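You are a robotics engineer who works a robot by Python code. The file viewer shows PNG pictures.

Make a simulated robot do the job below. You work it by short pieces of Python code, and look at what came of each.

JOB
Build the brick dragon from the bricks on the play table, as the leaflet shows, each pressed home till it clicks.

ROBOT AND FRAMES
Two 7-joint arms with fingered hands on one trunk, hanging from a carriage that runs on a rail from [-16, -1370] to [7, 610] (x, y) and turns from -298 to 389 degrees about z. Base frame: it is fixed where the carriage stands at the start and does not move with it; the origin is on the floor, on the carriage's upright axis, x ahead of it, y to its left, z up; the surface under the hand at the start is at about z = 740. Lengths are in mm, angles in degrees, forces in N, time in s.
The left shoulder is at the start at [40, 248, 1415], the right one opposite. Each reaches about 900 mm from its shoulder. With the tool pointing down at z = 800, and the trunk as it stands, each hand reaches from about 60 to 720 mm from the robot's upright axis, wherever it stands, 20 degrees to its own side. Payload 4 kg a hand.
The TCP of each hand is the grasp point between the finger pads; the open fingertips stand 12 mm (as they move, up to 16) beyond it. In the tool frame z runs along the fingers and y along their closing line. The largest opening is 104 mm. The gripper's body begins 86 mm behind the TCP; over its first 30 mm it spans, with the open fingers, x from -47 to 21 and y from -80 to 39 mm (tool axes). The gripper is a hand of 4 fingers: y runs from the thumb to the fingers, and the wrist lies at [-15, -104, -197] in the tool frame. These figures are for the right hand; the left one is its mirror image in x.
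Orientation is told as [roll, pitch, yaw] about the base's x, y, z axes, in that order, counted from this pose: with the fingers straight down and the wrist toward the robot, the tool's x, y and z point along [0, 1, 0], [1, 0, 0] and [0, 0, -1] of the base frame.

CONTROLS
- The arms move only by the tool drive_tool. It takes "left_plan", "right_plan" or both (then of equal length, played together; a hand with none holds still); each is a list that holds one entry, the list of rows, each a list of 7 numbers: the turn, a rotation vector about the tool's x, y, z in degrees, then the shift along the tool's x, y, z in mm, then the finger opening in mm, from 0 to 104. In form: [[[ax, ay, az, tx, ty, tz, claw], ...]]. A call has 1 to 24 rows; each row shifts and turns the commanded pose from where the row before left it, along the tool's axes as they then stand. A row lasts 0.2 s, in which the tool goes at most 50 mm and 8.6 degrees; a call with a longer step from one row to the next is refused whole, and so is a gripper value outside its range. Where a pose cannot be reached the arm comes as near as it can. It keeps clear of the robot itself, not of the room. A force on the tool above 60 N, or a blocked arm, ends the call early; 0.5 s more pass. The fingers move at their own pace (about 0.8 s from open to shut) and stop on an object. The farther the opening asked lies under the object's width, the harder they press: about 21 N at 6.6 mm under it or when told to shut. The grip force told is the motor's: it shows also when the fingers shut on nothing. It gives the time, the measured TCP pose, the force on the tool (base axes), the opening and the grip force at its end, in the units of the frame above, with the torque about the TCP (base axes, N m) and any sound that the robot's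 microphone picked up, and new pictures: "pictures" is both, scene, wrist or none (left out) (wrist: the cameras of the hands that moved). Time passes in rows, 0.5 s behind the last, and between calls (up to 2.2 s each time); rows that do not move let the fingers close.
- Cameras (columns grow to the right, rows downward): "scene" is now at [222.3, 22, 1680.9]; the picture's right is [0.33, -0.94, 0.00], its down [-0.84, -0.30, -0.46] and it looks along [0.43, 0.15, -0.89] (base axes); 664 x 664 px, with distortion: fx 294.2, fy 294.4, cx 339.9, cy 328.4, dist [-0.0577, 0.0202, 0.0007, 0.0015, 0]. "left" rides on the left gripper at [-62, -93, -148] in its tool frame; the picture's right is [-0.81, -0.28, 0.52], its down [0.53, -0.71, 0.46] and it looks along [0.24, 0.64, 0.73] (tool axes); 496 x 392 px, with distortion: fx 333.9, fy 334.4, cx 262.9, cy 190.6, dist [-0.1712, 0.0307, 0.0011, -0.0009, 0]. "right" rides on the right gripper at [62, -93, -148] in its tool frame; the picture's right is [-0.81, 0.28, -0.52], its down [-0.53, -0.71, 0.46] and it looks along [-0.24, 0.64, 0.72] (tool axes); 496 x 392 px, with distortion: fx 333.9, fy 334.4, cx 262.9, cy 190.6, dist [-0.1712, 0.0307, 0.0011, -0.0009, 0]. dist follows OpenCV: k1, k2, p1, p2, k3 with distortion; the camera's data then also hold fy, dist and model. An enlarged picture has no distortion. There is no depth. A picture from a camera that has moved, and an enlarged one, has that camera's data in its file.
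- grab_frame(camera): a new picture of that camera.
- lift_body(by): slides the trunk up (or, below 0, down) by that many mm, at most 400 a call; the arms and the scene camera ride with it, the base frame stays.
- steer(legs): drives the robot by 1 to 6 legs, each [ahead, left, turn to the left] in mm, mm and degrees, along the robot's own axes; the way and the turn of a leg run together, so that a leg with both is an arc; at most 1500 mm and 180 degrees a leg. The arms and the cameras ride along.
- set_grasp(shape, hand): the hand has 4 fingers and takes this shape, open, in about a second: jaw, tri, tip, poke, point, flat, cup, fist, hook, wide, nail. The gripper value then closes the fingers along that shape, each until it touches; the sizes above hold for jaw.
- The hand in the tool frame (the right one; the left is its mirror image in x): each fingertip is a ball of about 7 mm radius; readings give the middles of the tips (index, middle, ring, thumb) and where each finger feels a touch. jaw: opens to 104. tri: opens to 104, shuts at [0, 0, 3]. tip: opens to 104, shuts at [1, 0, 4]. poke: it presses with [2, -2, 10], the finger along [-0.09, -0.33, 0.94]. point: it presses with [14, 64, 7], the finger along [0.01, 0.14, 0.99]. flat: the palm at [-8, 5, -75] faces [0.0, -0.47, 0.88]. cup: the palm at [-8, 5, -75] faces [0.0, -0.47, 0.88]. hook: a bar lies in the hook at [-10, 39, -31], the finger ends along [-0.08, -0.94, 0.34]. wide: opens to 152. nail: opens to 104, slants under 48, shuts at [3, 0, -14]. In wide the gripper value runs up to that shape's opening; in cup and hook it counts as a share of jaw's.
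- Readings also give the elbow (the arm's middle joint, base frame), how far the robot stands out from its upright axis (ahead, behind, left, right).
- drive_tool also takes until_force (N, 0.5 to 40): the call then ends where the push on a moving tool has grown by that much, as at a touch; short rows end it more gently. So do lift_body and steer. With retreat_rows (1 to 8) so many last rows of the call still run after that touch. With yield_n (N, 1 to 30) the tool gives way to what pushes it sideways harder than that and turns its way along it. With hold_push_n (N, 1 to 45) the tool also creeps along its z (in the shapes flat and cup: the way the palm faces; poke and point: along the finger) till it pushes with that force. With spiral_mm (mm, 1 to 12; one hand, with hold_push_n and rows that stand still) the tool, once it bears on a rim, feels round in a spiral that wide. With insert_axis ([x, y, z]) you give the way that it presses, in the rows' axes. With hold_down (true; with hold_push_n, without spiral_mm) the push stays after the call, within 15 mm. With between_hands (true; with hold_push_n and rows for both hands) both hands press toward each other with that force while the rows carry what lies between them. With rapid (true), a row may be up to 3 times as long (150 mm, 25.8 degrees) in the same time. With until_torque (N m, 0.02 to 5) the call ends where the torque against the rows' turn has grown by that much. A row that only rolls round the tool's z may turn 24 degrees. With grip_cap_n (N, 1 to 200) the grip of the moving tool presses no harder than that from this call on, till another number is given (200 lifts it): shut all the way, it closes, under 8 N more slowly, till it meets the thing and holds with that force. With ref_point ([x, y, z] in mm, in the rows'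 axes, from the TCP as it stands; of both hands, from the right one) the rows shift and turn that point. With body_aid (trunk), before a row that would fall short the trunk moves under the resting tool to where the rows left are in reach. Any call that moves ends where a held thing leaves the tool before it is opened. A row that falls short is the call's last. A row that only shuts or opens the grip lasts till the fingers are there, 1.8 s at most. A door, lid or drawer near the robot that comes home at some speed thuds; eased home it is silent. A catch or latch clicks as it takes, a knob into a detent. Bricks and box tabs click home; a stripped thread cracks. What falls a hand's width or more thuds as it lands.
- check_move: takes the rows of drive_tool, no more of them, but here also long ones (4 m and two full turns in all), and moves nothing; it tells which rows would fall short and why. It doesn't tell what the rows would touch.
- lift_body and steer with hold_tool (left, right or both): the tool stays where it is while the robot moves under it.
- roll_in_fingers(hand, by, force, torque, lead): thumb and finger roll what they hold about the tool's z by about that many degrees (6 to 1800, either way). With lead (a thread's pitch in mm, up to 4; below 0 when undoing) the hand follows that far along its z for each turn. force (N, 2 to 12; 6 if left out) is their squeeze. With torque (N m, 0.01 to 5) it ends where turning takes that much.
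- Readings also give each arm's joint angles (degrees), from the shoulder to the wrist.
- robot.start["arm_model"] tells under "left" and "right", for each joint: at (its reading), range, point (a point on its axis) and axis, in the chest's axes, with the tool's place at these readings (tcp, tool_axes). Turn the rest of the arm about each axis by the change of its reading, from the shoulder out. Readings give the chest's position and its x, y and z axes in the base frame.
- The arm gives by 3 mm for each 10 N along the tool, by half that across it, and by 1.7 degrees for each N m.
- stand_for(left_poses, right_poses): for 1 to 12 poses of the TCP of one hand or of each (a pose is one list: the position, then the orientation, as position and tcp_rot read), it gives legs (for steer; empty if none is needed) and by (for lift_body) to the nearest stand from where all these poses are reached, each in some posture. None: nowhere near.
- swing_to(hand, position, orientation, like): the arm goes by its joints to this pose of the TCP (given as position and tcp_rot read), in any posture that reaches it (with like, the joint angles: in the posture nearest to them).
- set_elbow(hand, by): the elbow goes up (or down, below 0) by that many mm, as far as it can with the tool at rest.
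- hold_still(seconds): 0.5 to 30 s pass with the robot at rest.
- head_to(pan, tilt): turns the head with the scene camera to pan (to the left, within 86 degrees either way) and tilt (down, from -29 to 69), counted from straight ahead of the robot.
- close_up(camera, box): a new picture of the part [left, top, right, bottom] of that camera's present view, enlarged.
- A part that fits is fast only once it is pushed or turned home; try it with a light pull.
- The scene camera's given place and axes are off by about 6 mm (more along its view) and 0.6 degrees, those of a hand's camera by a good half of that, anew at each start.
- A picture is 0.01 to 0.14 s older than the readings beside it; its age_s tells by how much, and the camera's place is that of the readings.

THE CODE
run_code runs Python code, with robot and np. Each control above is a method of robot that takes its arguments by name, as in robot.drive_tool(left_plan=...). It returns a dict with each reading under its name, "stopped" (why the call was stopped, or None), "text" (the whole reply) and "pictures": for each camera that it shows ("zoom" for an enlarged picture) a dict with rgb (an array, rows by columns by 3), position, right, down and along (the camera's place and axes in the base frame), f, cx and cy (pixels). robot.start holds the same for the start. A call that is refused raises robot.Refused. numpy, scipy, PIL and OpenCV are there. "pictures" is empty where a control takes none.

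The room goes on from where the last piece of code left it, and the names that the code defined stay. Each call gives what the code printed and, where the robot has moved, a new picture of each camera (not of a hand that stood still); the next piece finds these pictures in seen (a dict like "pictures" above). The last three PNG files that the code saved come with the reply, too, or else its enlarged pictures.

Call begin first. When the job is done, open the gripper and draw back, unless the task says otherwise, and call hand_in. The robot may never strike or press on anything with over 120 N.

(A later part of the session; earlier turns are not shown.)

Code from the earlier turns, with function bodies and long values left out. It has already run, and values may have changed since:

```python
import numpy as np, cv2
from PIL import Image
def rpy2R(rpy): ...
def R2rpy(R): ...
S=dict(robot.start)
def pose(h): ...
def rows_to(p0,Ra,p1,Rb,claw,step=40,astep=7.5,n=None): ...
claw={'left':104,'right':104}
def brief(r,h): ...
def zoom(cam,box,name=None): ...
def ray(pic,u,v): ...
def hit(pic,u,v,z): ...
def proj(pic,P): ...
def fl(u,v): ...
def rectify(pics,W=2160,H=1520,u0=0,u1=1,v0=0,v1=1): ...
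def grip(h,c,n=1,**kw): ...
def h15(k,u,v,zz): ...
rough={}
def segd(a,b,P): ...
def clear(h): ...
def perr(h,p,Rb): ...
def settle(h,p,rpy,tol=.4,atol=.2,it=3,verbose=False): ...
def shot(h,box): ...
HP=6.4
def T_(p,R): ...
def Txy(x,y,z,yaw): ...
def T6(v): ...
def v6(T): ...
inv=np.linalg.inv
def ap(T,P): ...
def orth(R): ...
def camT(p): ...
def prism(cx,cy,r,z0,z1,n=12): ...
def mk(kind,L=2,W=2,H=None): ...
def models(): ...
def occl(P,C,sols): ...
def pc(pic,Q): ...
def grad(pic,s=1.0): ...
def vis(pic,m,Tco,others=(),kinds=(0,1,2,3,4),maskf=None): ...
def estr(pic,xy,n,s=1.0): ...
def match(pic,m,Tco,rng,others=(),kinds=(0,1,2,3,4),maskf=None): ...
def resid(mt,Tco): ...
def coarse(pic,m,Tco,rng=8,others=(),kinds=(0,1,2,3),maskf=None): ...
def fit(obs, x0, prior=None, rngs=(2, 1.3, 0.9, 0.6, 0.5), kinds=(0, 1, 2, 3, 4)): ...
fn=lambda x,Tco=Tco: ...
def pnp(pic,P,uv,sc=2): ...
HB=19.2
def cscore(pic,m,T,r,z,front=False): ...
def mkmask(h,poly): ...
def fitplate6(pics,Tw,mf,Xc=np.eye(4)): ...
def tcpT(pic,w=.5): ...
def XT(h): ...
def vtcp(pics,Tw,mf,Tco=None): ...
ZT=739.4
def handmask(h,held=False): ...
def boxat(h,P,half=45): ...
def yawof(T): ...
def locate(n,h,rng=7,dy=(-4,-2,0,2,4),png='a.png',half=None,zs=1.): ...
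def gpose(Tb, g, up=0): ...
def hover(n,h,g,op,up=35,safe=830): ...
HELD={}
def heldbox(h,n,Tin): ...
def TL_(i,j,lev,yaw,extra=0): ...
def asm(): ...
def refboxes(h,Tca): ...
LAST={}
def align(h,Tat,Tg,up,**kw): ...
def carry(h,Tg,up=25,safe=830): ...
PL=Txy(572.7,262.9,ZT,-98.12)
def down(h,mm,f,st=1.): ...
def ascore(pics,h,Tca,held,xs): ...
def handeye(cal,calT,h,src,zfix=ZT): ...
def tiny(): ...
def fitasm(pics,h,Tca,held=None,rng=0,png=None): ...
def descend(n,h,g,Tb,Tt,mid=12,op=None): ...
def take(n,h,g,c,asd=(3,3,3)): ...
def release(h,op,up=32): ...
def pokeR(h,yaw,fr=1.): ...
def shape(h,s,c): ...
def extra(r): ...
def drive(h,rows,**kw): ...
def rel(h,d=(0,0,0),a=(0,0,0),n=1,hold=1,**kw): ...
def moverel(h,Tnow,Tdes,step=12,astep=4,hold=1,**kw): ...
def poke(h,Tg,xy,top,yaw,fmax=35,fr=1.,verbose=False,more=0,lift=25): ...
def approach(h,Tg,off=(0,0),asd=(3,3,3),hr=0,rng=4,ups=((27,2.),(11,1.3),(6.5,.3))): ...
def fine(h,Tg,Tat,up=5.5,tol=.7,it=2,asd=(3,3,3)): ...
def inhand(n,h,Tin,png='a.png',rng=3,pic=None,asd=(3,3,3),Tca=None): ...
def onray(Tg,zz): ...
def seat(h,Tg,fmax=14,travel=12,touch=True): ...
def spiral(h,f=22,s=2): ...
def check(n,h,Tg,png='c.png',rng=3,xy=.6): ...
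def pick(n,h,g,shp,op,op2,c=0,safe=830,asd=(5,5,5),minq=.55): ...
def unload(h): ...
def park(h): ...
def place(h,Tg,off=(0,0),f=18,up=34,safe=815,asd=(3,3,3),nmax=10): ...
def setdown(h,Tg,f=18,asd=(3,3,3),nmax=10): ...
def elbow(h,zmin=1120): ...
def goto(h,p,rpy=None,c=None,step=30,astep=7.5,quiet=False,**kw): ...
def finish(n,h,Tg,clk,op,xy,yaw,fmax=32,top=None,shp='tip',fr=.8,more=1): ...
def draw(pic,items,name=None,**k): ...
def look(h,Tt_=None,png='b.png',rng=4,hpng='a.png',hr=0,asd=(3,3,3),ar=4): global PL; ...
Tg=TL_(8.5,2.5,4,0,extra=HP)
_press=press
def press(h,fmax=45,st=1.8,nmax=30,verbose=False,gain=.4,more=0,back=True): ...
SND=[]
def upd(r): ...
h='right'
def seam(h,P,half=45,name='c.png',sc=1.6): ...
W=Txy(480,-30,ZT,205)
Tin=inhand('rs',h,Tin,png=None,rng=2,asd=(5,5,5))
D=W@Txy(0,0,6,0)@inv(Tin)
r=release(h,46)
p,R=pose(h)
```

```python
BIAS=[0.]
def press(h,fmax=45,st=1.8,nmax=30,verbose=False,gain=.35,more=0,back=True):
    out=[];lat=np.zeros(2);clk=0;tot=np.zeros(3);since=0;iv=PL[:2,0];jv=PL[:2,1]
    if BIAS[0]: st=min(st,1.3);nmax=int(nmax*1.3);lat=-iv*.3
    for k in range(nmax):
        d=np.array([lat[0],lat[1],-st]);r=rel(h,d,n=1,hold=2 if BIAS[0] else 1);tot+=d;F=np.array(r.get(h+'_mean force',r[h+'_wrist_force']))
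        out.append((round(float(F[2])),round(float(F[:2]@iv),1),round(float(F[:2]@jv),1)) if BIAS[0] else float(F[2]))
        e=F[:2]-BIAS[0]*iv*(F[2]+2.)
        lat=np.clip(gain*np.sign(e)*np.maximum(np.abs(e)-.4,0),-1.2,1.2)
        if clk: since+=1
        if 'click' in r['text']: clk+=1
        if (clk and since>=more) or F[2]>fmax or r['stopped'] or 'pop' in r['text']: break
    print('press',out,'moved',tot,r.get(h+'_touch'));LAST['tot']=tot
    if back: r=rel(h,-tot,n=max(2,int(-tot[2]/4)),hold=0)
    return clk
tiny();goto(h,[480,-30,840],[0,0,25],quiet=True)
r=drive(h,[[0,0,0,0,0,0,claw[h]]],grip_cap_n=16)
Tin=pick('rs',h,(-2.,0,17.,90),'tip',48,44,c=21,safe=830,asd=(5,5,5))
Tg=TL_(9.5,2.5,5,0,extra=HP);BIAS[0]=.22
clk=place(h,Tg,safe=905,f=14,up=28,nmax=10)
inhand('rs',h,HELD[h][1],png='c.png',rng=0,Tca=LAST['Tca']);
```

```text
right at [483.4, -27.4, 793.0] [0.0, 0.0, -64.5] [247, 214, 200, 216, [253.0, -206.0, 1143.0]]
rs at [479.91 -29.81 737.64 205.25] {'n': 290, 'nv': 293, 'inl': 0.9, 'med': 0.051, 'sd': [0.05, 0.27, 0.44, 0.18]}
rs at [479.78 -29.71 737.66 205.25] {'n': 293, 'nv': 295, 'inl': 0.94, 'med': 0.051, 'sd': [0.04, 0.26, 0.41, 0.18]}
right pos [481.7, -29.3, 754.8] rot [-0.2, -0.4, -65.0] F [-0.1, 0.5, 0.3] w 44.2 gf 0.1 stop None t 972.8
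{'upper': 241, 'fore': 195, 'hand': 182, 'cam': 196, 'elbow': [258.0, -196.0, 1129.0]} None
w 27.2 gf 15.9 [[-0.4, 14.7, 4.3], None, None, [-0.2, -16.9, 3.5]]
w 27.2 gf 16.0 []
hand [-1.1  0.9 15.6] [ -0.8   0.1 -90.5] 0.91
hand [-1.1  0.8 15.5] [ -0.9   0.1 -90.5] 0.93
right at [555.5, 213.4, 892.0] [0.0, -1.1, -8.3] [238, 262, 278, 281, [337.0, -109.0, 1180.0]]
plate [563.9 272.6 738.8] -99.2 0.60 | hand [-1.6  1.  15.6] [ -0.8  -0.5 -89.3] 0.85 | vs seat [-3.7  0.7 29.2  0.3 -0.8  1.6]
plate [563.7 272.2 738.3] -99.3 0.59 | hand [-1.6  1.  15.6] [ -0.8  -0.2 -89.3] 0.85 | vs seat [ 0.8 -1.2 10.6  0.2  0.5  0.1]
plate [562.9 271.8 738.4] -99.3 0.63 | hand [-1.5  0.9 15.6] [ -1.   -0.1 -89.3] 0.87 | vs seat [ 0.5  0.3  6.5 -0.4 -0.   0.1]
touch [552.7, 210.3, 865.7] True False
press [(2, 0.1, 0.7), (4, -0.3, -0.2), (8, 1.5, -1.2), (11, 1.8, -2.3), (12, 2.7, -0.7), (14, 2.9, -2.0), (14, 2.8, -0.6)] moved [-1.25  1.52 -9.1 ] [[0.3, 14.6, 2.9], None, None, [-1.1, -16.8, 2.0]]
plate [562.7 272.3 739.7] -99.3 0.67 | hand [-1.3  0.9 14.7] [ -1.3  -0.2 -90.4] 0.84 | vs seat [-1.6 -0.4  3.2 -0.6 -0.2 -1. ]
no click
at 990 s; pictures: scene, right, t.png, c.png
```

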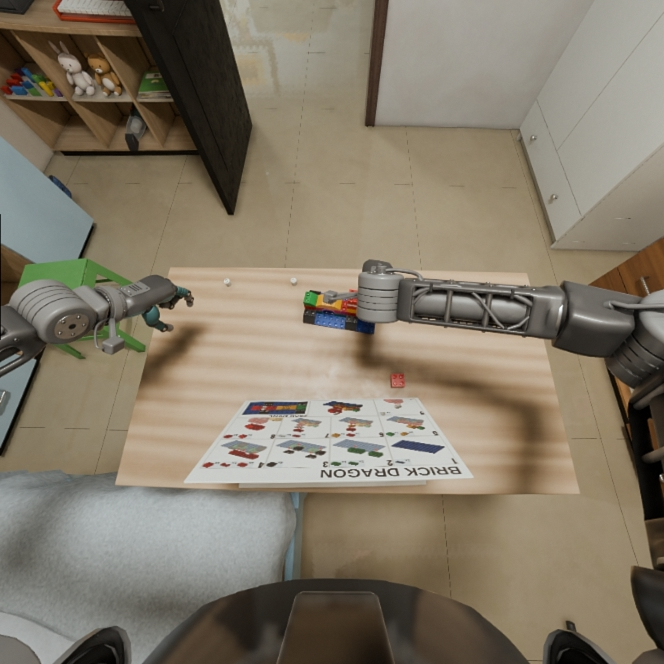

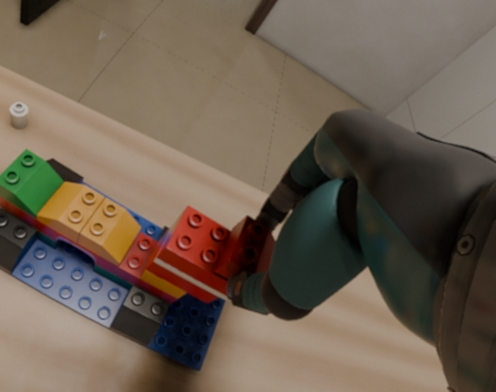

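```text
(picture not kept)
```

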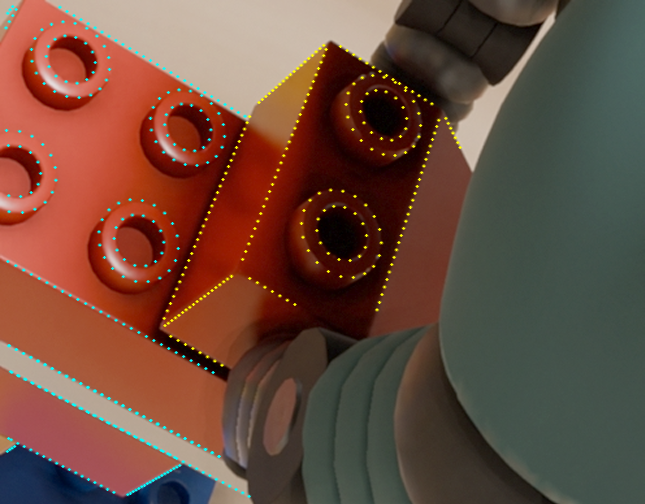

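```python
def press(h,fmax=45,st=1.8,nmax=30,verbose=False,gain=.35,more=0,back=True):
    out=[];lat=np.zeros(2);clk=0;tot=np.zeros(3);since=0;iv=PL[:2,0];jv=PL[:2,1]
    if BIAS[0]: st=min(st,1.2);nmax=int(nmax*1.4)
    for k in range(nmax):
        d=np.array([lat[0],lat[1],-st]);r=rel(h,d,n=1,hold=2 if BIAS[0] else 1);tot+=d;F=np.array(r.get(h+'_mean force',r[h+'_wrist_force']))
        out.append((round(float(F[2])),round(float(F[:2]@iv),1),round(float(F[:2]@jv),1)) if BIAS[0] else float(F[2]))
        e=F[:2]-BIAS[0]*iv*min(F[2]+2.,max(F[2]-6,0)*2.5)
        lat=np.clip(gain*np.sign(e)*np.maximum(np.abs(e)-.4,0),-1.2,1.2)
        if clk: since+=1
        if 'click' in r['text']: clk+=1
        if (clk and since>=more) or F[2]>fmax or r['stopped'] or 'pop' in r['text']: break
    print('press',out,'moved',tot,r.get(h+'_touch'));LAST['tot']=tot
    if back: r=rel(h,-tot,n=max(2,int(-tot[2]/4)),hold=0)
    return clk
r=rel(h,(0,0,4),n=2);Tat=look(h,Tg,hr=1,asd=(5,5,5))
r=align(h,Tat,Tg,5.5,hold=2);Tat=look(h,Tg,asd=(5,5,5));Tat=fine(h,Tg,Tat,tol=.55,it=4,asd=(5,5,5))
r=rel(h,(0,0,-6),n=6,hold=0,until_force=3);Tat=look(h,Tg,asd=(5,5,5))
if np.hypot(*LAST['E'][:2])<.9:
    clk=press(h,14,st=1.5,nmax=10,back=False);unload(h);Tat=look(h,Tg,hr=2,asd=(5,5,5))
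inhand('rs',h,HELD[h][1],png='c.png',rng=0,Tca=LAST['Tca']);
```

```text
plate [562.7 272.2 737.7] -99.3 0.65 | hand [-1.1  0.6 14.6] [ -1.6   0.2 -90.7] 0.82 | vs seat [-2.   0.2  7.  -1.   0.3 -1.3]
plate [563.6 272.5 739.3] -99.3 0.63 | hand [-1.1  0.7 14.7] [ -1.6   0.4 -90.7] 0.83 | vs seat [ 0.5 -0.6  5.2 -0.2 -0.  -0. ]
plate [564.  272.4 738.7] -99.3 0.63 | hand [-1.1  0.6 14.6] [ -1.6   0.4 -90.8] 0.81 | vs seat [-0.5 -0.6  5.7 -0.1  0.1 -0. ]
plate [563.3 272.7 739.1] -99.4 0.62 | hand [-1.1  0.7 14.7] [ -1.6   0.3 -90.8] 0.84 | vs seat [0.5 0.8 4.1 0.3 0.2 0. ]
plate [562.7 271.1 739.3] -99.3 0.66 | hand [-1.1  0.7 14.7] [ -1.6   0.4 -90.8] 0.86 | vs seat [-0.9  0.6  5.5 -0.1 -0.4 -0. ]
plate [563.4 272.6 738.9] -99.3 0.63 | hand [-0.9  0.4 14.4] [ -2.    0.4 -91.5] 0.86 | vs seat [ 0.9 -0.6  5.6 -0.5  0.3 -0.8]
plate [562.9 271.7 740.1] -99.2 0.63 | hand [-1.4  0.4 14.1] [ -2.2  -0.7 -91.1] 0.83 | vs seat [ 0.7 -0.2  2.9 -0.7 -0.9 -0.5]
   [heard: pop at 1002.4]
press [(4, 0.3, -1.6), (4, 0.5, -0.9), (6, 1.1, -1.6), (6, 0.9, -1.2), (8, 0.6, -1.0), (10, 0.5, -0.6), (10, 1.0, -0.8), (10, 0.9, 0.1), (12, 2.7, 0.1)] moved [ -1.65   1.21 -10.8 ] [[-0.4, 15.6, 2.5], None, None, [-1.5, -16.1, 2.0]]
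plate [563.1 272.1 738.8] -99.2 0.60 | hand [-1.7 -0.  13.2] [ -2.5  -3.8 -90.9] 0.84 | vs seat [ 0.9 -0.9  1.5 -1.  -4.2 -0.6]
at 1004 s; pictures: scene, right, c.png
```

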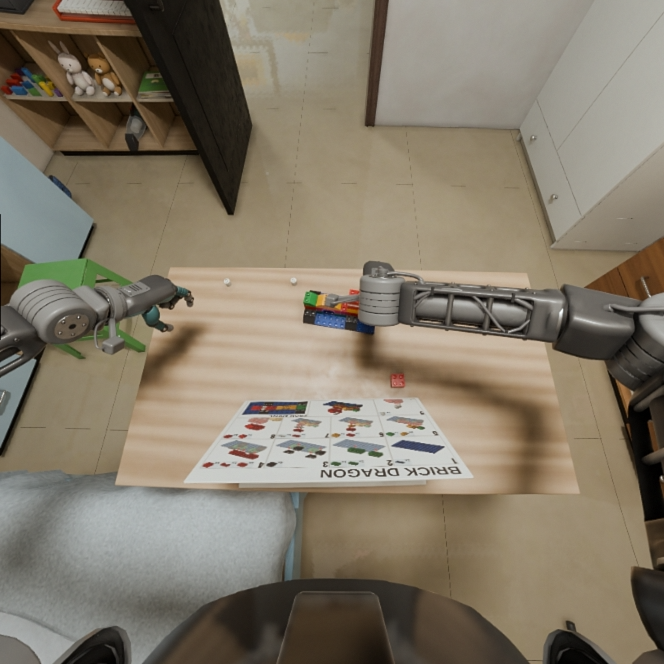

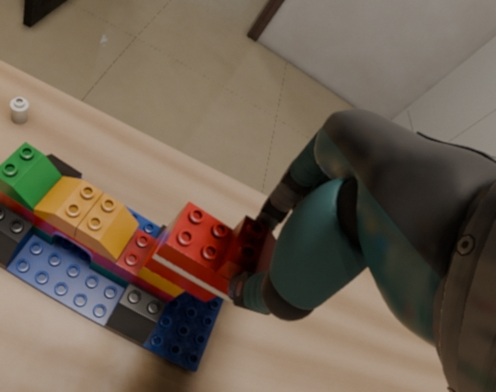

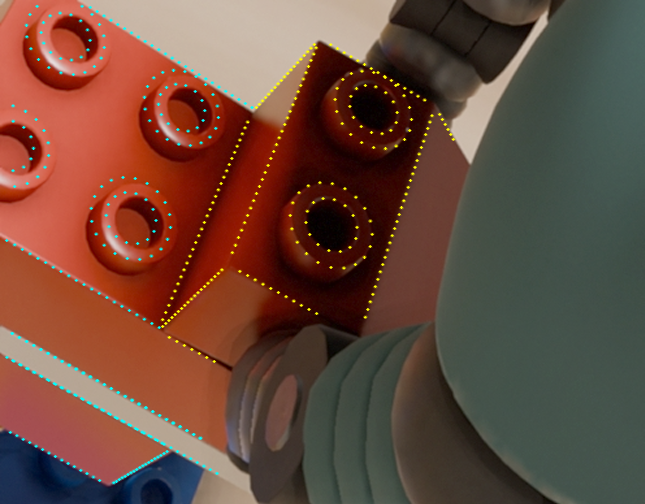

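```python
tiny();BIAS[0]=0.
r=release(h,44,up=45);Tat,x=check('rs',h,Tg,png=None)
shape(h,'poke',0);D=PL@T_([125,-5,160],pokeR(h,140,.9));goto(h,D[:3,3],D[:3,:3])
L='left';shape(L,'poke',0);upd(robot.hold_still(seconds=.5));tipL=np.array(S['left_fingertips'][0]);RL=pokeR(L,10,1.9)
ztop=HP+5*HB+HP;cL=np.array([32.,0,ztop+7+3.7+3])
D=PL@T_(cL+[-25,0,45]-RL@tipL,RL)
p,R=pose(L);print(robot.check_move(left_plan=[rows_to(p,R,D[:3,3],D[:3,:3],0,n=4)+rows_to(D[:3,3],D[:3,:3],D[:3,3]+[0,-25,-70],D[:3,:3],0,n=2)])['text'])
goto(L,D[:3,3],D[:3,:3],step=25,astep=6)
D=PL@T_(cL+[-3,0,14]-RL@tipL,RL);goto(L,D[:3,3],D[:3,:3],step=10)
TatL=look(L,rng=4,png='c.png')
```

```text
released 44.7 [0.0, -0.7, 0.1] None []
[]plate [562.2 272.  738.8] -99.3 0.57
rs vs seat [ 2.4  0.1  0.4  0.1 -3.7  0.2] 0.87
right at [539.8, 151.1, 899.4] [4.7, -17.5, 40.2] [264, 265, 263, 212, [242.0, -226.0, 1206.0]]
every row is in reach
left fingertips at the last pose, as now bent (base frame): [[561.0, 241.0, 838.0], [579.0, 275.0, 873.0], [596.0, 281.0, 874.0], [563.0, 271.0, 871.0]]
left at [562.2, 268.7, 909.7] [-11.5, -36.3, -85.5] [163, 206, 294, 295, [303.0, 647.0, 1076.0]]
left at [560.6, 247.7, 876.6] [-11.5, -36.3, -85.5] [149, 186, 275, 276, [306.0, 618.0, 1063.0]]
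plate [563.  271.  740.8] -99.7 0.53
at 1020 s; pictures: scene, right, left, t.png, c.png
```

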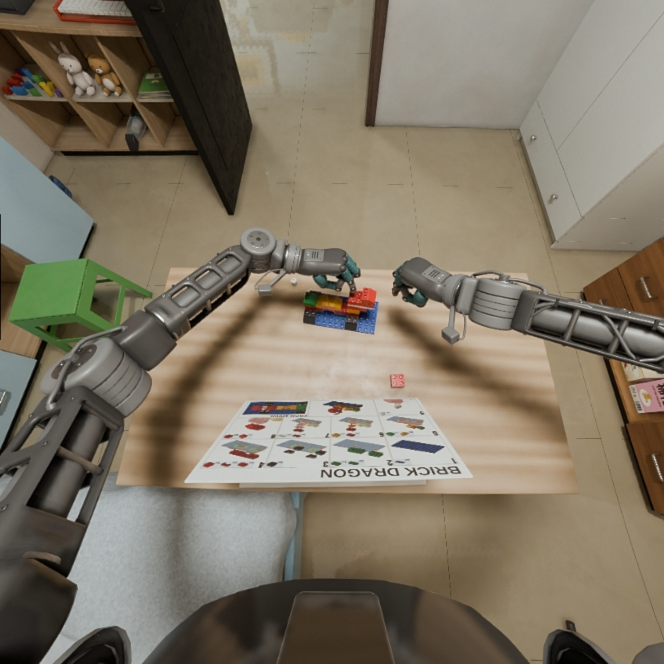

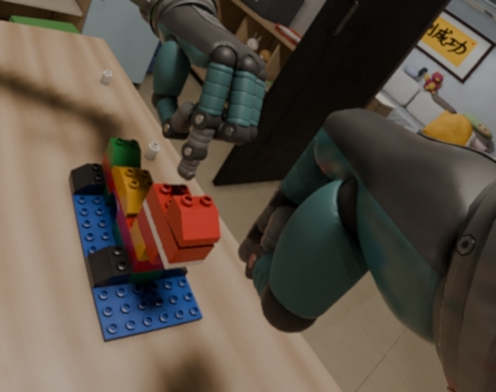

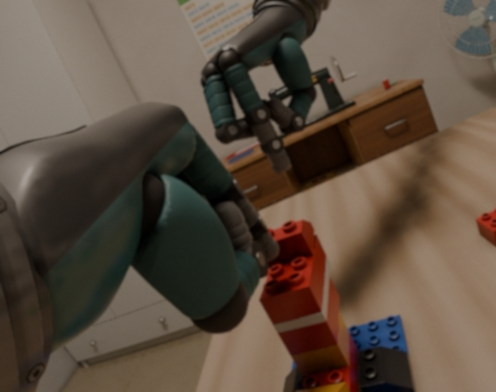

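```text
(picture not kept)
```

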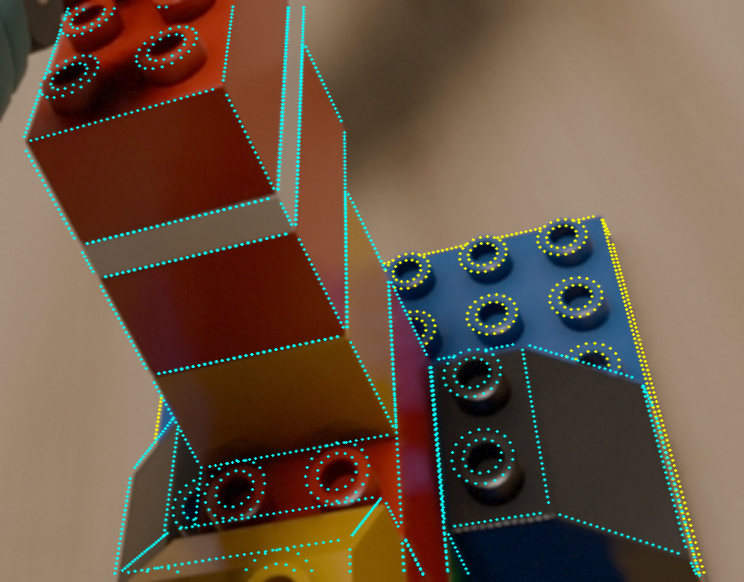

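```python
upd(robot.set_elbow(hand=L,by=50));print(clear(L));TatL=look(L,rng=3,png=None)
D=T_(cL-RL@tipL,RL);r=moverel(L,TatL,D,hold=1,step=6)
r=rel(L,(0,0,-14),n=10,hold=0,until_force=2.5);print('touch',r['left_position'],r.get('left_touch'),r['stopped'] is not None);assert r['stopped']
BIAS[0]=1e-3;clk=press(L,20,st=1.5,nmax=16,back=False);totL=LAST.pop('tot');BIAS[0]=0
print(S['left_fingertips'][0],S['left_wrist_force'],S['left_position'])
z=seam('right',[45,-10,105],55)
```

```text
{'upper': 175, 'fore': 222, 'hand': 275, 'cam': 277, 'elbow': [327.0, 628.0, 1100.0]}
plate [562.7 270.3 740.7] -99.8 0.55
   [heard: click at 1024.4]
touch [558.9, 238.9, 855.6] [[-2.3, -1.9, 5.6], None, None, None] True
press [(4, 1.6, 0.2), (7, 1.5, 0.3), (11, 1.5, 0.6), (11, 1.4, -1.7), (13, 0.6, -2.6), (14, -1.1, -2.2), (17, -0.3, -1.7), (18, 1.1, -1.8), (22, 0.4, -3.1)] moved [ -2.85  -1.14 -10.8 ] [[1.5, -2.1, 7.8], None, None, None]
[-3.4, -2.2, 1.6] [-2.8, -0.4, 23.3] [559.0, 238.3, 856.6]
at 1033 s; pictures: scene, left, c.png
```

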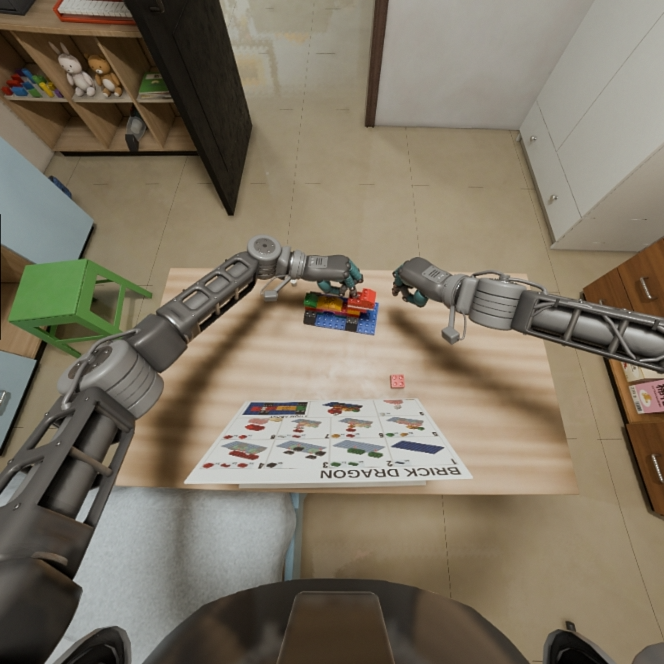

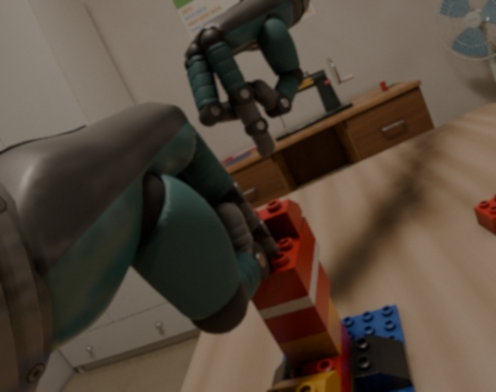

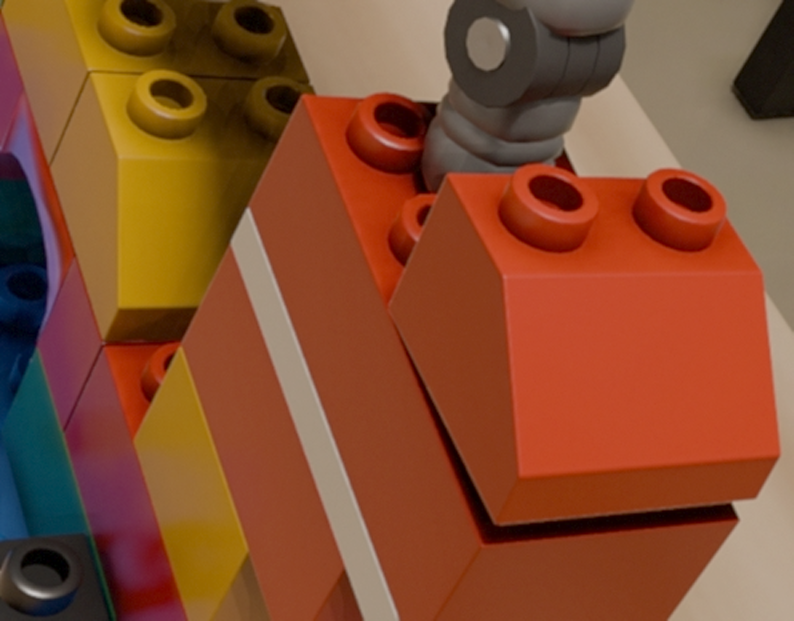

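```python
h='right';tip=np.array(S['right_fingertips'][0]);RR=pokeR(h,140,.9);Tat=look(h,rng=5,png=None)
c=ap(Tg,np.array([[-4.,0,HB+7+3.7+4]]))[0];D=T_(c+[10,0,12]-RR@tip,RR);D2=T_(c+[0,0,-25]-RR@tip,RR)
rows=rows_to(Tat[:3,3],Tat[:3,:3],D[:3,3],RR,0,n=4)+rows_to(D[:3,3],RR,D2[:3,3]+[0,0,25],RR,0,n=1)+rows_to(D2[:3,3]+[0,0,25],RR,D2[:3,3],RR,0,n=3)
print(robot.check_move(right_plan=[rows])['text'])
r=moverel(h,Tat,D,step=8,hold=2,until_force=4);brief(r,h);print(r['left_wrist_force'])
Tat=look(h,rng=3,png=None);z=seam('left',[50,0,135],60)
```

```text
plate [562.1 272.7 739.1] -99.2 0.56
every row is in reach
right fingertips at the last pose, as now bent (base frame): [[552.0, 212.0, 856.0], [548.0, 188.0, 902.0], [555.0, 173.0, 907.0], [539.0, 202.0, 898.0]]
right pos [552.2, 199.5, 896.3] rot [5.4, -17.3, 39.9] F [-0.1, -0.3, -0.2] w 0.2 gf 0.1 stop None t 1036.4
[-2.7, -0.5, 22.5]
plate [561.5 273.1 739.1] -99.1 0.61
at 1036 s; pictures: scene, right, c.png
```

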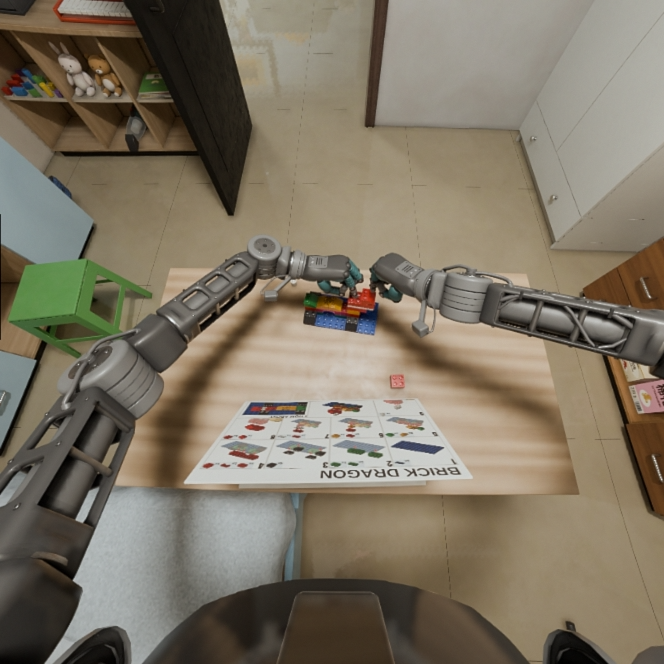

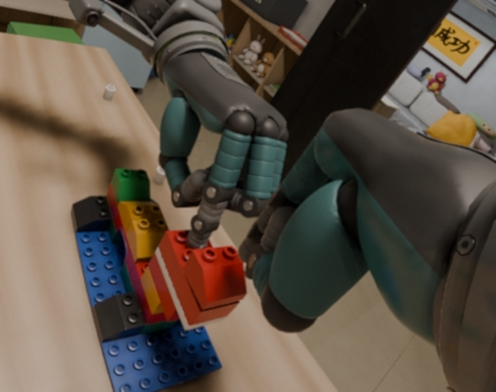

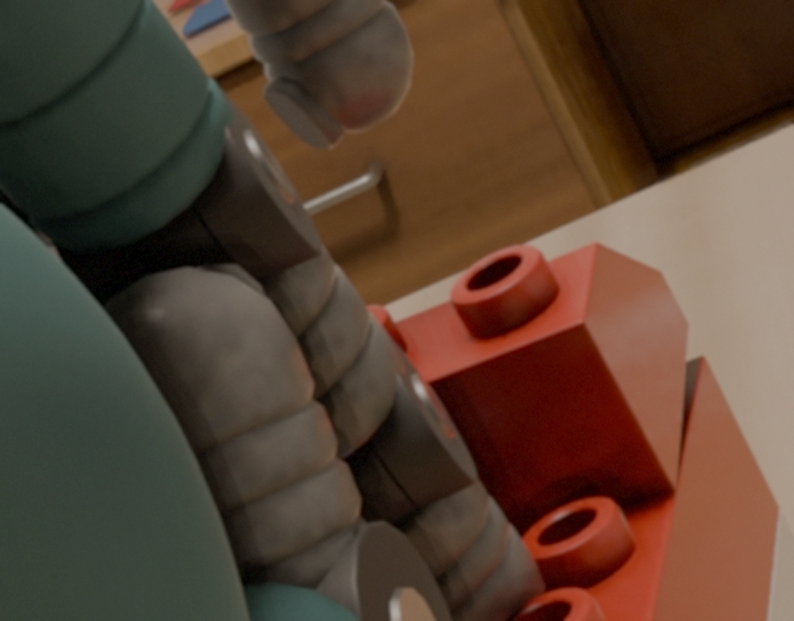

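```python
c=ap(Tg,np.array([[-3.3,0,HB+7+3.7+4]]))[0];D=T_(c-RR@tip,RR);r=moverel(h,Tat,D,step=4,hold=1,until_force=3);brief(r,h);assert not r['stopped']
r=rel(h,(0,0,-13),n=10,hold=0,until_force=2.5);brief(r,h);print(r.get('right_touch'),r['left_wrist_force']);assert r['stopped']
def both(dl,dr,hold=2,n=1):
    pl={}
    for hh,d in(('left',dl),('right',dr)):
        p,R=pose(hh);pl[hh+'_plan']=[rows_to(p,R,p+np.array(d,float),R,claw[hh],n=n)+[[0,0,0,0,0,0,claw[hh]]]*hold]
    r=upd(robot.drive_tool(**pl));assert 'out of reach' not in r['text'];return r
tL=np.zeros(3);tR=np.zeros(3);dl=np.zeros(3);dr=np.array([0,0,-1.3]);clk=False
sv_=lambda F:np.clip(.3*np.sign(F[:2])*np.maximum(np.abs(F[:2])-.6,0),-1,1)
for k in range(24):
    r=both(dl,dr);tL+=dl;tR+=dr;FL=np.array(r['left_mean force']);FR=np.array(r['right_mean force']);print(FL,FR,r.get('right_touch',[None])[0])
    if 'click' in r['text']: clk=True;break
    if 'pop' in r['text'] or FR[2]>33: break
    dl=np.r_[sv_(FL),-np.clip((max(21,FR[2]+3)-FL[2])/3,0,1.5)];dr=np.r_[sv_(FR),-1.3]
r=both(-tL,-tR,hold=1,n=4);print(r['left_wrist_force'],r['right_wrist_force'])
r=rel(h,(0,0,14),n=2);r=rel(h,(0,-25,8),n=2)
z=seam('right',[55,-10,110],50)
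```

```text
right pos [554.6, 210.1, 883.8] rot [5.4, -17.3, 39.9] F [0.0, 0.2, 0.6] w 0.2 gf 0.0 stop None t 1037.7
right pos [553.4, 209.6, 880.5] rot [5.4, -17.3, 39.9] F [0.8, 0.0, -1.2] w 0.2 gf 0.1 stop stopped in row 4 (right hand): the force on the tool changed by as much as was asked; the commanded pose now lies on the row's line, as far along as the tool got t 1039.0
None [1.1, -1.6, 4.9]
[0.15 0.31 4.15] [-0.02  0.03  0.1 ] None
[0.57 2.12 6.76] [-1.36 -0.75  0.22] [5.3, 2.9, 8.1]
[-0.39  0.67  7.76] [-1.89 -1.84  2.94] [2.6, 3.6, 8.3]
[-1.85  0.31 10.1 ] [-1.04 -1.79  4.74] [0.3, 2.7, 9.7]
[-0.96  0.94 12.66] [-1.35 -1.05  6.06] [-1.3, 2.2, 10.0]
[-3.81  1.52 16.93] [1.63 0.19 6.87] [-1.1, 0.1, 8.9]
[-3.74  1.64 18.42] [2.23 1.66 7.24] [2.9, -4.8, 7.9]
   [heard: pop at 1048.2]
[-3.65  2.26 20.04] [0.28 0.42 9.14] [2.6, -5.0, 8.3]
   [heard: click at 1049.6]
[1.3, -0.5, 2.9] [0.2, 0.9, -0.2]
at 1052 s; pictures: scene, right, c.png
```

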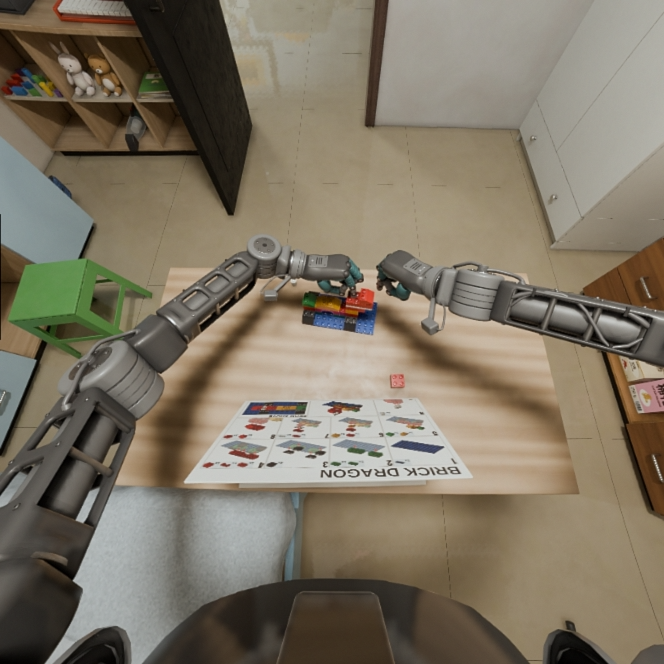

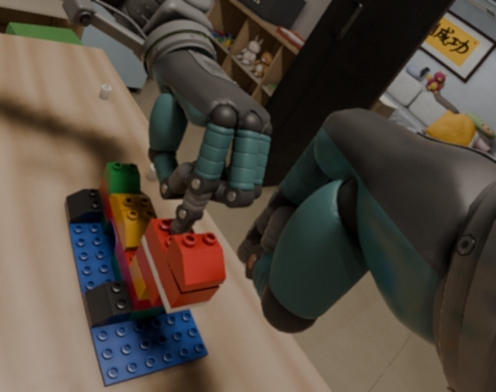

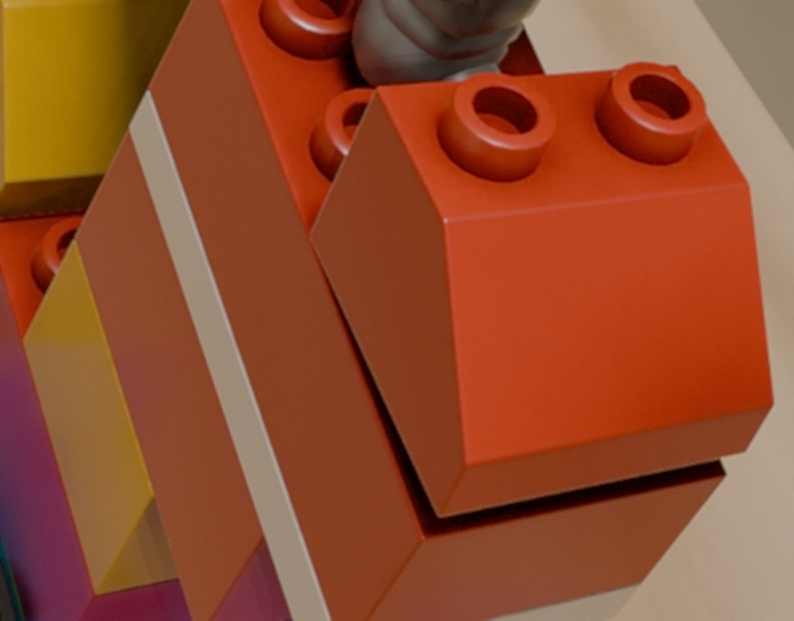

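```python
RR=pokeR(h,172,2.35);tip=np.array(S['right_fingertips'][0]);print(tip)
u=np.array([-.47,0,-.883]);cc=ap(Tg,np.array([[9.2,0,21+1.5]]))[0]
D=PL@T_(cc-u*22+[10,0,0]-RR@tip,RR);p,R=pose(h)
print(robot.check_move(right_plan=[rows_to(p,R,D[:3,3],D[:3,:3],0,n=5)+rows_to(D[:3,3],D[:3,:3],D[:3,3]+[4,28,-32],D[:3,:3],0,n=2)])['text'])
goto(h,D[:3,3],D[:3,:3],step=10,astep=5)
def cop(r,zs=(HP+2*HB,HP+3*HB)):
    out=[]
    for z_ in zs:
        O=ap(PL,np.array([[32.,0,z_]]))[0];Mo=np.zeros(3);Fz=0
        for hh in('left','right'):
            F=np.array(r.get(hh+'_mean force',r[hh+'_wrist_force']))
            if np.linalg.norm(F)<1: continue
            Mo-=np.array(r[hh+'_moment'])*1000+np.cross(np.array(r[hh+'_position'])-O,F);Fz+=F[2]
        out.append([Mo@PL[:3,1]/max(Fz,1),-Mo@PL[:3,0]/max(Fz,1)])
    return np.array(out)
Tat=look(h,rng=5,png=None)
pf=lambda F:(PL[:3,:3].T@np.array(F)).round(1)
tL=np.zeros(3);dl=np.array([0,0,-1.3])
for k in range(16):
    r=both(dl,np.zeros(3));tL+=dl;FL=np.array(r['left_mean force']);c_=cop(r)
    dl=np.r_[sv_(FL),-np.clip((19-FL[2])/2.5,0,1.5)]
    if FL[2]>17 and np.abs(FL[:2]).max()<1.3: break
print(k,pf(FL),c_.ravel(),tL,r.get('left_touch'))
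Tat=look(h,rng=4,png=None);z=seam('right',[45,-5,115],55)
```

```text
[2.6 0.1 3.1]
every row is in reach
right fingertips at the last pose, as now bent (base frame): [[551.0, 208.0, 859.0], [561.0, 167.0, 888.0], [575.0, 155.0, 888.0], [547.0, 175.0, 887.0]]
right at [551.8, 177.3, 891.7] [15.6, -44.9, 66.6] [247, 306, 274, 230, [293.0, -170.0, 1172.0]]
plate [560.6 277.8 739.3] -99.4 0.53
7 [-0.5 -0.3 18.7] [10.3   5.93  9.81  5.61] [-2.3   2.63 -9.6 ] [[1.6, -3.1, 6.5], None, None, None]
plate [560.3 277.8 738.8] -99.3 0.51
at 1063 s; pictures: scene, right, left, c.png
```

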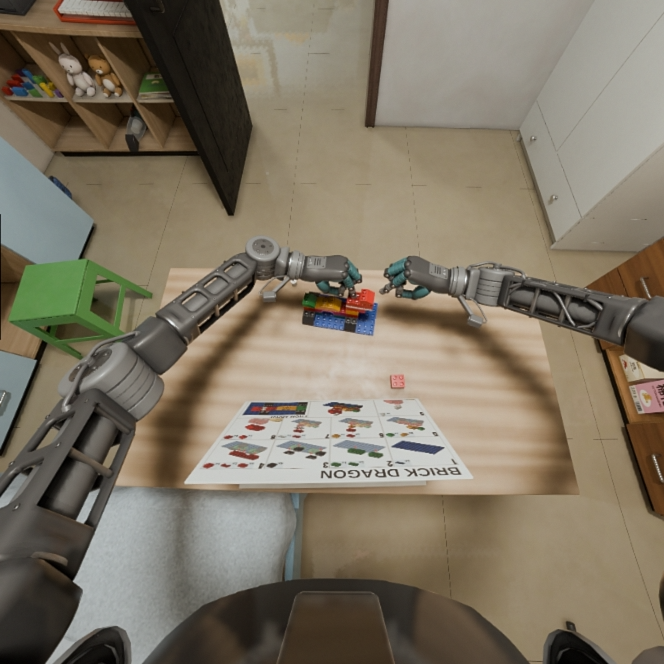

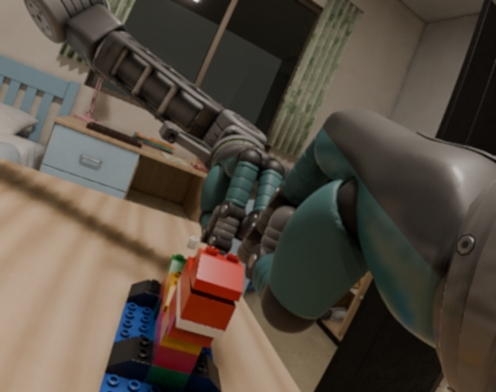

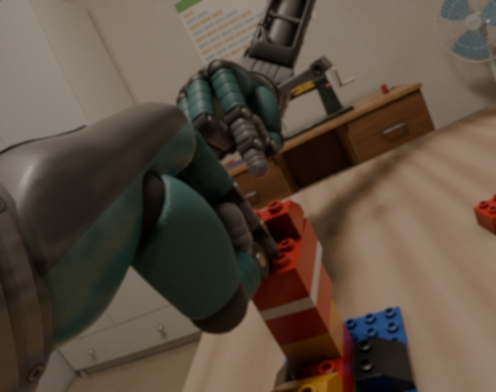

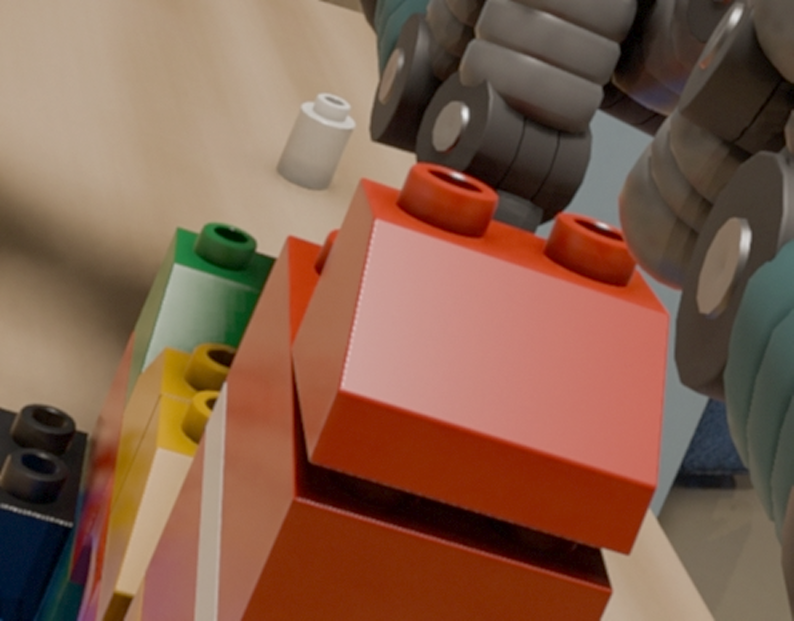

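```python
r=both(-tL,np.zeros(3),hold=1,n=3);r=rel(L,(0,0,16),n=3);print(r['left_wrist_force'],r['left_moment'])
TatL=look(L,rng=5,png=None);PLL=PL.copy();tipL=np.array(S['left_fingertips'][0]);print(tipL)
cL=np.array([26.,-.5,ztop+7+3.7+3]);r=moverel(L,TatL,T_(cL-RL@tipL,RL),hold=2,step=6)
TatL=look(L,rng=2,png=None);PLL=PL.copy();print('tip in plate frame',ap(TatL,tipL[None])[0])
r=moverel(L,TatL,T_(cL-RL@tipL,RL),hold=1,step=6)
tL=np.zeros(3);dl=np.array([0,0,-1.5])
for k in range(24):
    r=both(dl,np.zeros(3),hold=1 if k<2 else 2);tL+=dl;FL=np.array(r.get('left_mean force',r['left_wrist_force']))
    dl=np.r_[np.clip(.35*FL[:2]*(np.abs(FL[:2])>.4),-1,1)+(np.array([-.2,.2]) if 2<FL[2]<17 else 0),-np.clip((19-FL[2])/2.5,0,1.3)]
    if FL[2]>17 and np.abs(FL[:2]).max()<1.: break
print(k,pf(FL),cop(r).ravel(),tL,r.get('left_touch'))
TatL=look(L,rng=3,png=None);PLL=PL.copy();print('tip in plate frame',ap(TatL,np.array(S['left_fingertips'][:1]))[0],cop(r).ravel())
Tat=look(h,rng=5,png=None);z=seam('left',[32,0,115],50)
```

```text
[0.0, -1.2, 0.2] [0.02, 0.03, 0.0]
plate [559.3 272.5 738.9] -100.6 0.60
[-2.   0.2  1.9]
plate [559.  272.4 740.1] -100.4 0.67
tip in plate frame [ 27.04   0.05 120.57]
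14 [ 0.8 -0.7 17.3] [-6.42  5.7  -5.52  4.93] [ -4.     1.88 -19.7 ] [[1.1, 1.7, 6.9], None, None, None]
plate [559.2 276.8 739.4] -100.4 0.72
tip in plate frame [ 30.05  -1.51 113.11] [-2.13  6.34 -1.22  5.57]
plate [558.3 281.5 739.3] -99.8 0.56
at 1080 s; pictures: scene, left, c.png
```

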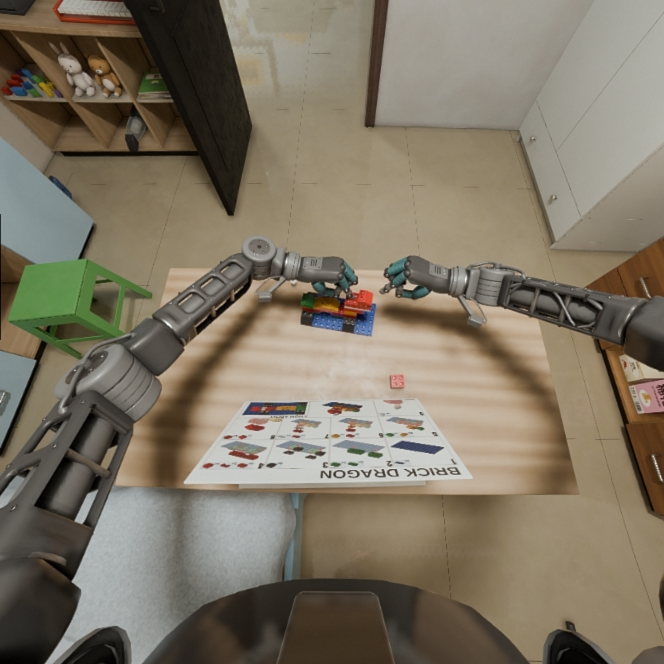

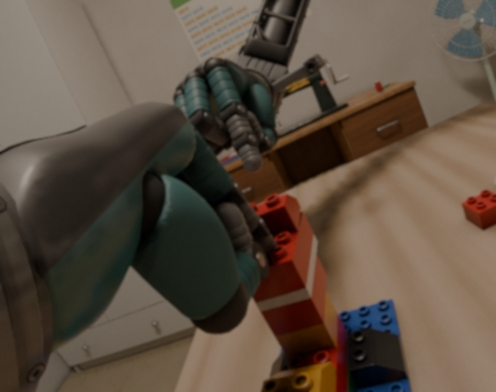

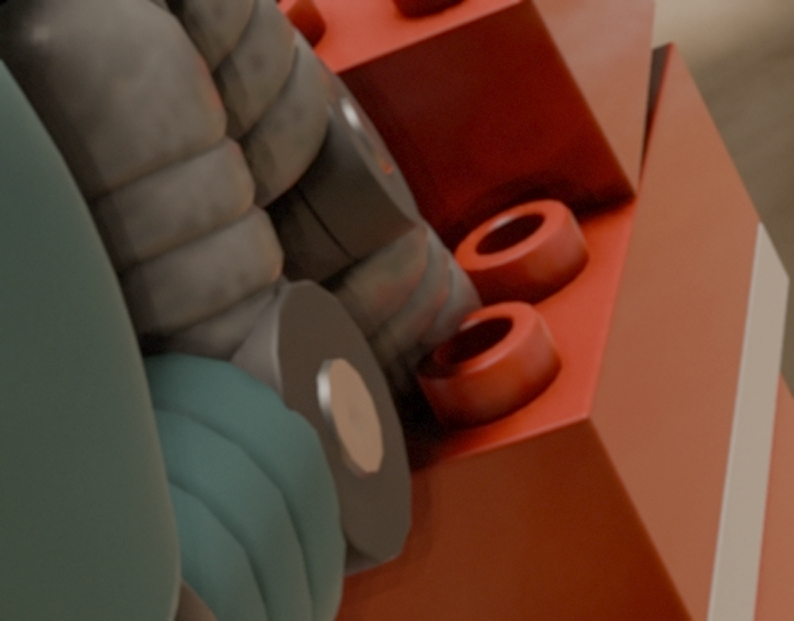

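```python
def cop(r,zs=(HP+2*HB,HP+3*HB)):
    out=[]
    for z_ in zs:
        Mo=np.zeros(3);Fz=0
        for hh,P_ in(('left',PLL),('right',PLR)):
            O=ap(P_,np.array([[32.,0,z_]]))[0];F=np.array(r.get(hh+'_mean force',r[hh+'_wrist_force']))
            if np.linalg.norm(F)<1: continue
            Mo-=np.array(r[hh+'_moment'])*1000+np.cross(np.array(r[hh+'_position'])-O,F);Fz+=F[2]
        out.append([Mo@PL[:3,1]/max(Fz,1),-Mo@PL[:3,0]/max(Fz,1)])
    return np.array(out)
r=moverel(h,Tat,T_(cc-u*9-RR@tip,RR),step=5,hold=2);print(r['right_wrist_force'],r['left_wrist_force'])
Tat=look(h,rng=3,png=None);PLR=PL.copy();print('tip',ap(Tat,tip[None])[0],'aim',cc)
r=moverel(h,Tat,T_(cc-u*4-RR@tip,RR),step=5,hold=1);print(r['right_wrist_force'],r['left_wrist_force'])
Rw=PL[:3,:3];tL2=np.zeros(3);tR=np.zeros(3);dl=np.zeros(3);dr=Rw@u*1.2;clk=False
for k in range(26):
    r=both(dl,dr);tL2+=dl;tR+=dr;FL=np.array(r['left_mean force']);FR=np.array(r['right_mean force']);c_=cop(r);f=Rw.T@FR
    print(pf(FL),pf(FR),c_.ravel().round(0),r.get('right_touch',[None])[0])
    if 'click' in r['text']: clk=True;break
    if 'pop' in r['text'] or f[2]>28 or np.abs(c_).max()>17: break
    dl=np.r_[np.clip(.3*FL[:2]*(np.abs(FL[:2])>.5),-.8,.8),-np.clip((20-FL[2])/3,-.5,1.)]
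    if f[2]<1: dr=Rw@u*1.2
    else: dr=Rw@np.array([np.clip(-.3+.25*(f[0]-.5*f[2]),-1,.5),np.clip(.3*f[1],-.6,.6),-1.1])
print('clk',clk)
r=both(-tL2*0,-tR,hold=1,n=4);print(r['left_wrist_force'],r['right_wrist_force'])
r=rel(h,Rw@np.array([20,0,12.]),n=3)
z=seam('right',[55,-5,112],50)
```

```text
[0.4, 0.2, -0.5] [-1.0, -0.8, 17.1]
plate [559.3 280.7 739.5] -99.7 0.54
tip [ 77.16  -0.26 140.21] aim [ 73.2   0.  131.3]
[-0.4, -0.5, 0.6] [-0.5, -1.2, 17.7]
[ 1.3  0.1 17.9] [-0.2  0.2 -0.2] [-5. -0. -4.  0.] None
[ 0.9 -1.2 19.8] [-0.1 -0.1  0.1] [-2.  5. -1.  4.] None
[ 0.9 -1.5 19.9] [ 1.1 -0.2  2.6] [-2.  9. -0.  8.] [-2.9, 3.3, 8.8]
[ 0.2 -0.3 19.4] [ 2.9 -1.2  3.7] [-3.  7.  0.  6.] [-2.4, 3.0, 9.8]
[-0.3 -0.1 20. ] [ 3.6 -1.   4.7] [-2.  6.  1.  5.] [-3.0, 2.8, 10.0]
[-0.2  0.1 19.4] [ 4.8 -1.4  7. ] [-2.  8.  1.  7.] [-3.3, 3.7, 10.0]
[ 0.4 -0.9 20.5] [ 4.9 -1.4  8.5] [-2. 10.  2.  9.] [-2.2, 2.3, 9.3]
[ 0.2 -1.3 20.9] [ 5.1 -0.7 11.4] [2. 7. 5. 6.] [-2.1, 3.7, 8.7]
[-0.7 -0.3 19.9] [ 7.  -3.  13.2] [ 2. 14.  6. 12.] [-2.4, 3.4, 8.9]
[-1.5  0.5 19.1] [ 9.6 -4.  14.2] [-3. 14.  1. 12.] [-2.7, 7.5, 9.6]
[ 0.1  0.3 19.8] [ 9.6 -3.  14.4] [-8. 11. -2. 10.] [-2.8, 7.1, 9.9]
[ 0.4  0.9 20.1] [ 8.5 -3.1 15.3] [-4. 10.  1.  9.] [-2.8, 7.5, 9.8]
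[ 1.2 -0.  19.9] [ 8.2 -1.8 16. ] [-4.  7.  1.  6.] [-2.6, 8.0, 10.2]
[ 0.9 -1.3 20.3] [ 9.3 -1.  17.7] [-5.  9. -0.  8.] [-3.4, 7.9, 10.5]
[ 0.5 -2.  22.4] [10.  -1.9 20.2] [-3. 11.  1.  9.] [-2.3, 6.9, 9.8]
[ 0.4  0.1 20.2] [ 9.1 -2.1 20.4] [-2.  8.  3.  7.] [-3.1, 6.6, 10.3]
[ 0.2 -0.3 20.3] [10.1 -2.2 22.1] [-1.  9.  4.  8.] [-2.8, 7.5, 10.3]
[ 1.   1.7 17. ] [10.8 -1.  22.5] [-2.  3.  4.  3.] [-3.0, 6.6, 9.9]
[-0.1 -1.5 21.9] [13.1 -0.  25.4] [-4.  6.  1.  5.] [-1.8, 7.1, 10.4]
   [heard: click at 1099.6]
[-1.2 -1.2 21.1] [14.6  0.5 27.1] [-2.  3.  3.  3.] [2.8, 5.9, 10.3]
clk True
[0.5, -0.5, 20.0] [-0.7, 0.3, 0.8]
at 1103 s; pictures: scene, right, c.png
```

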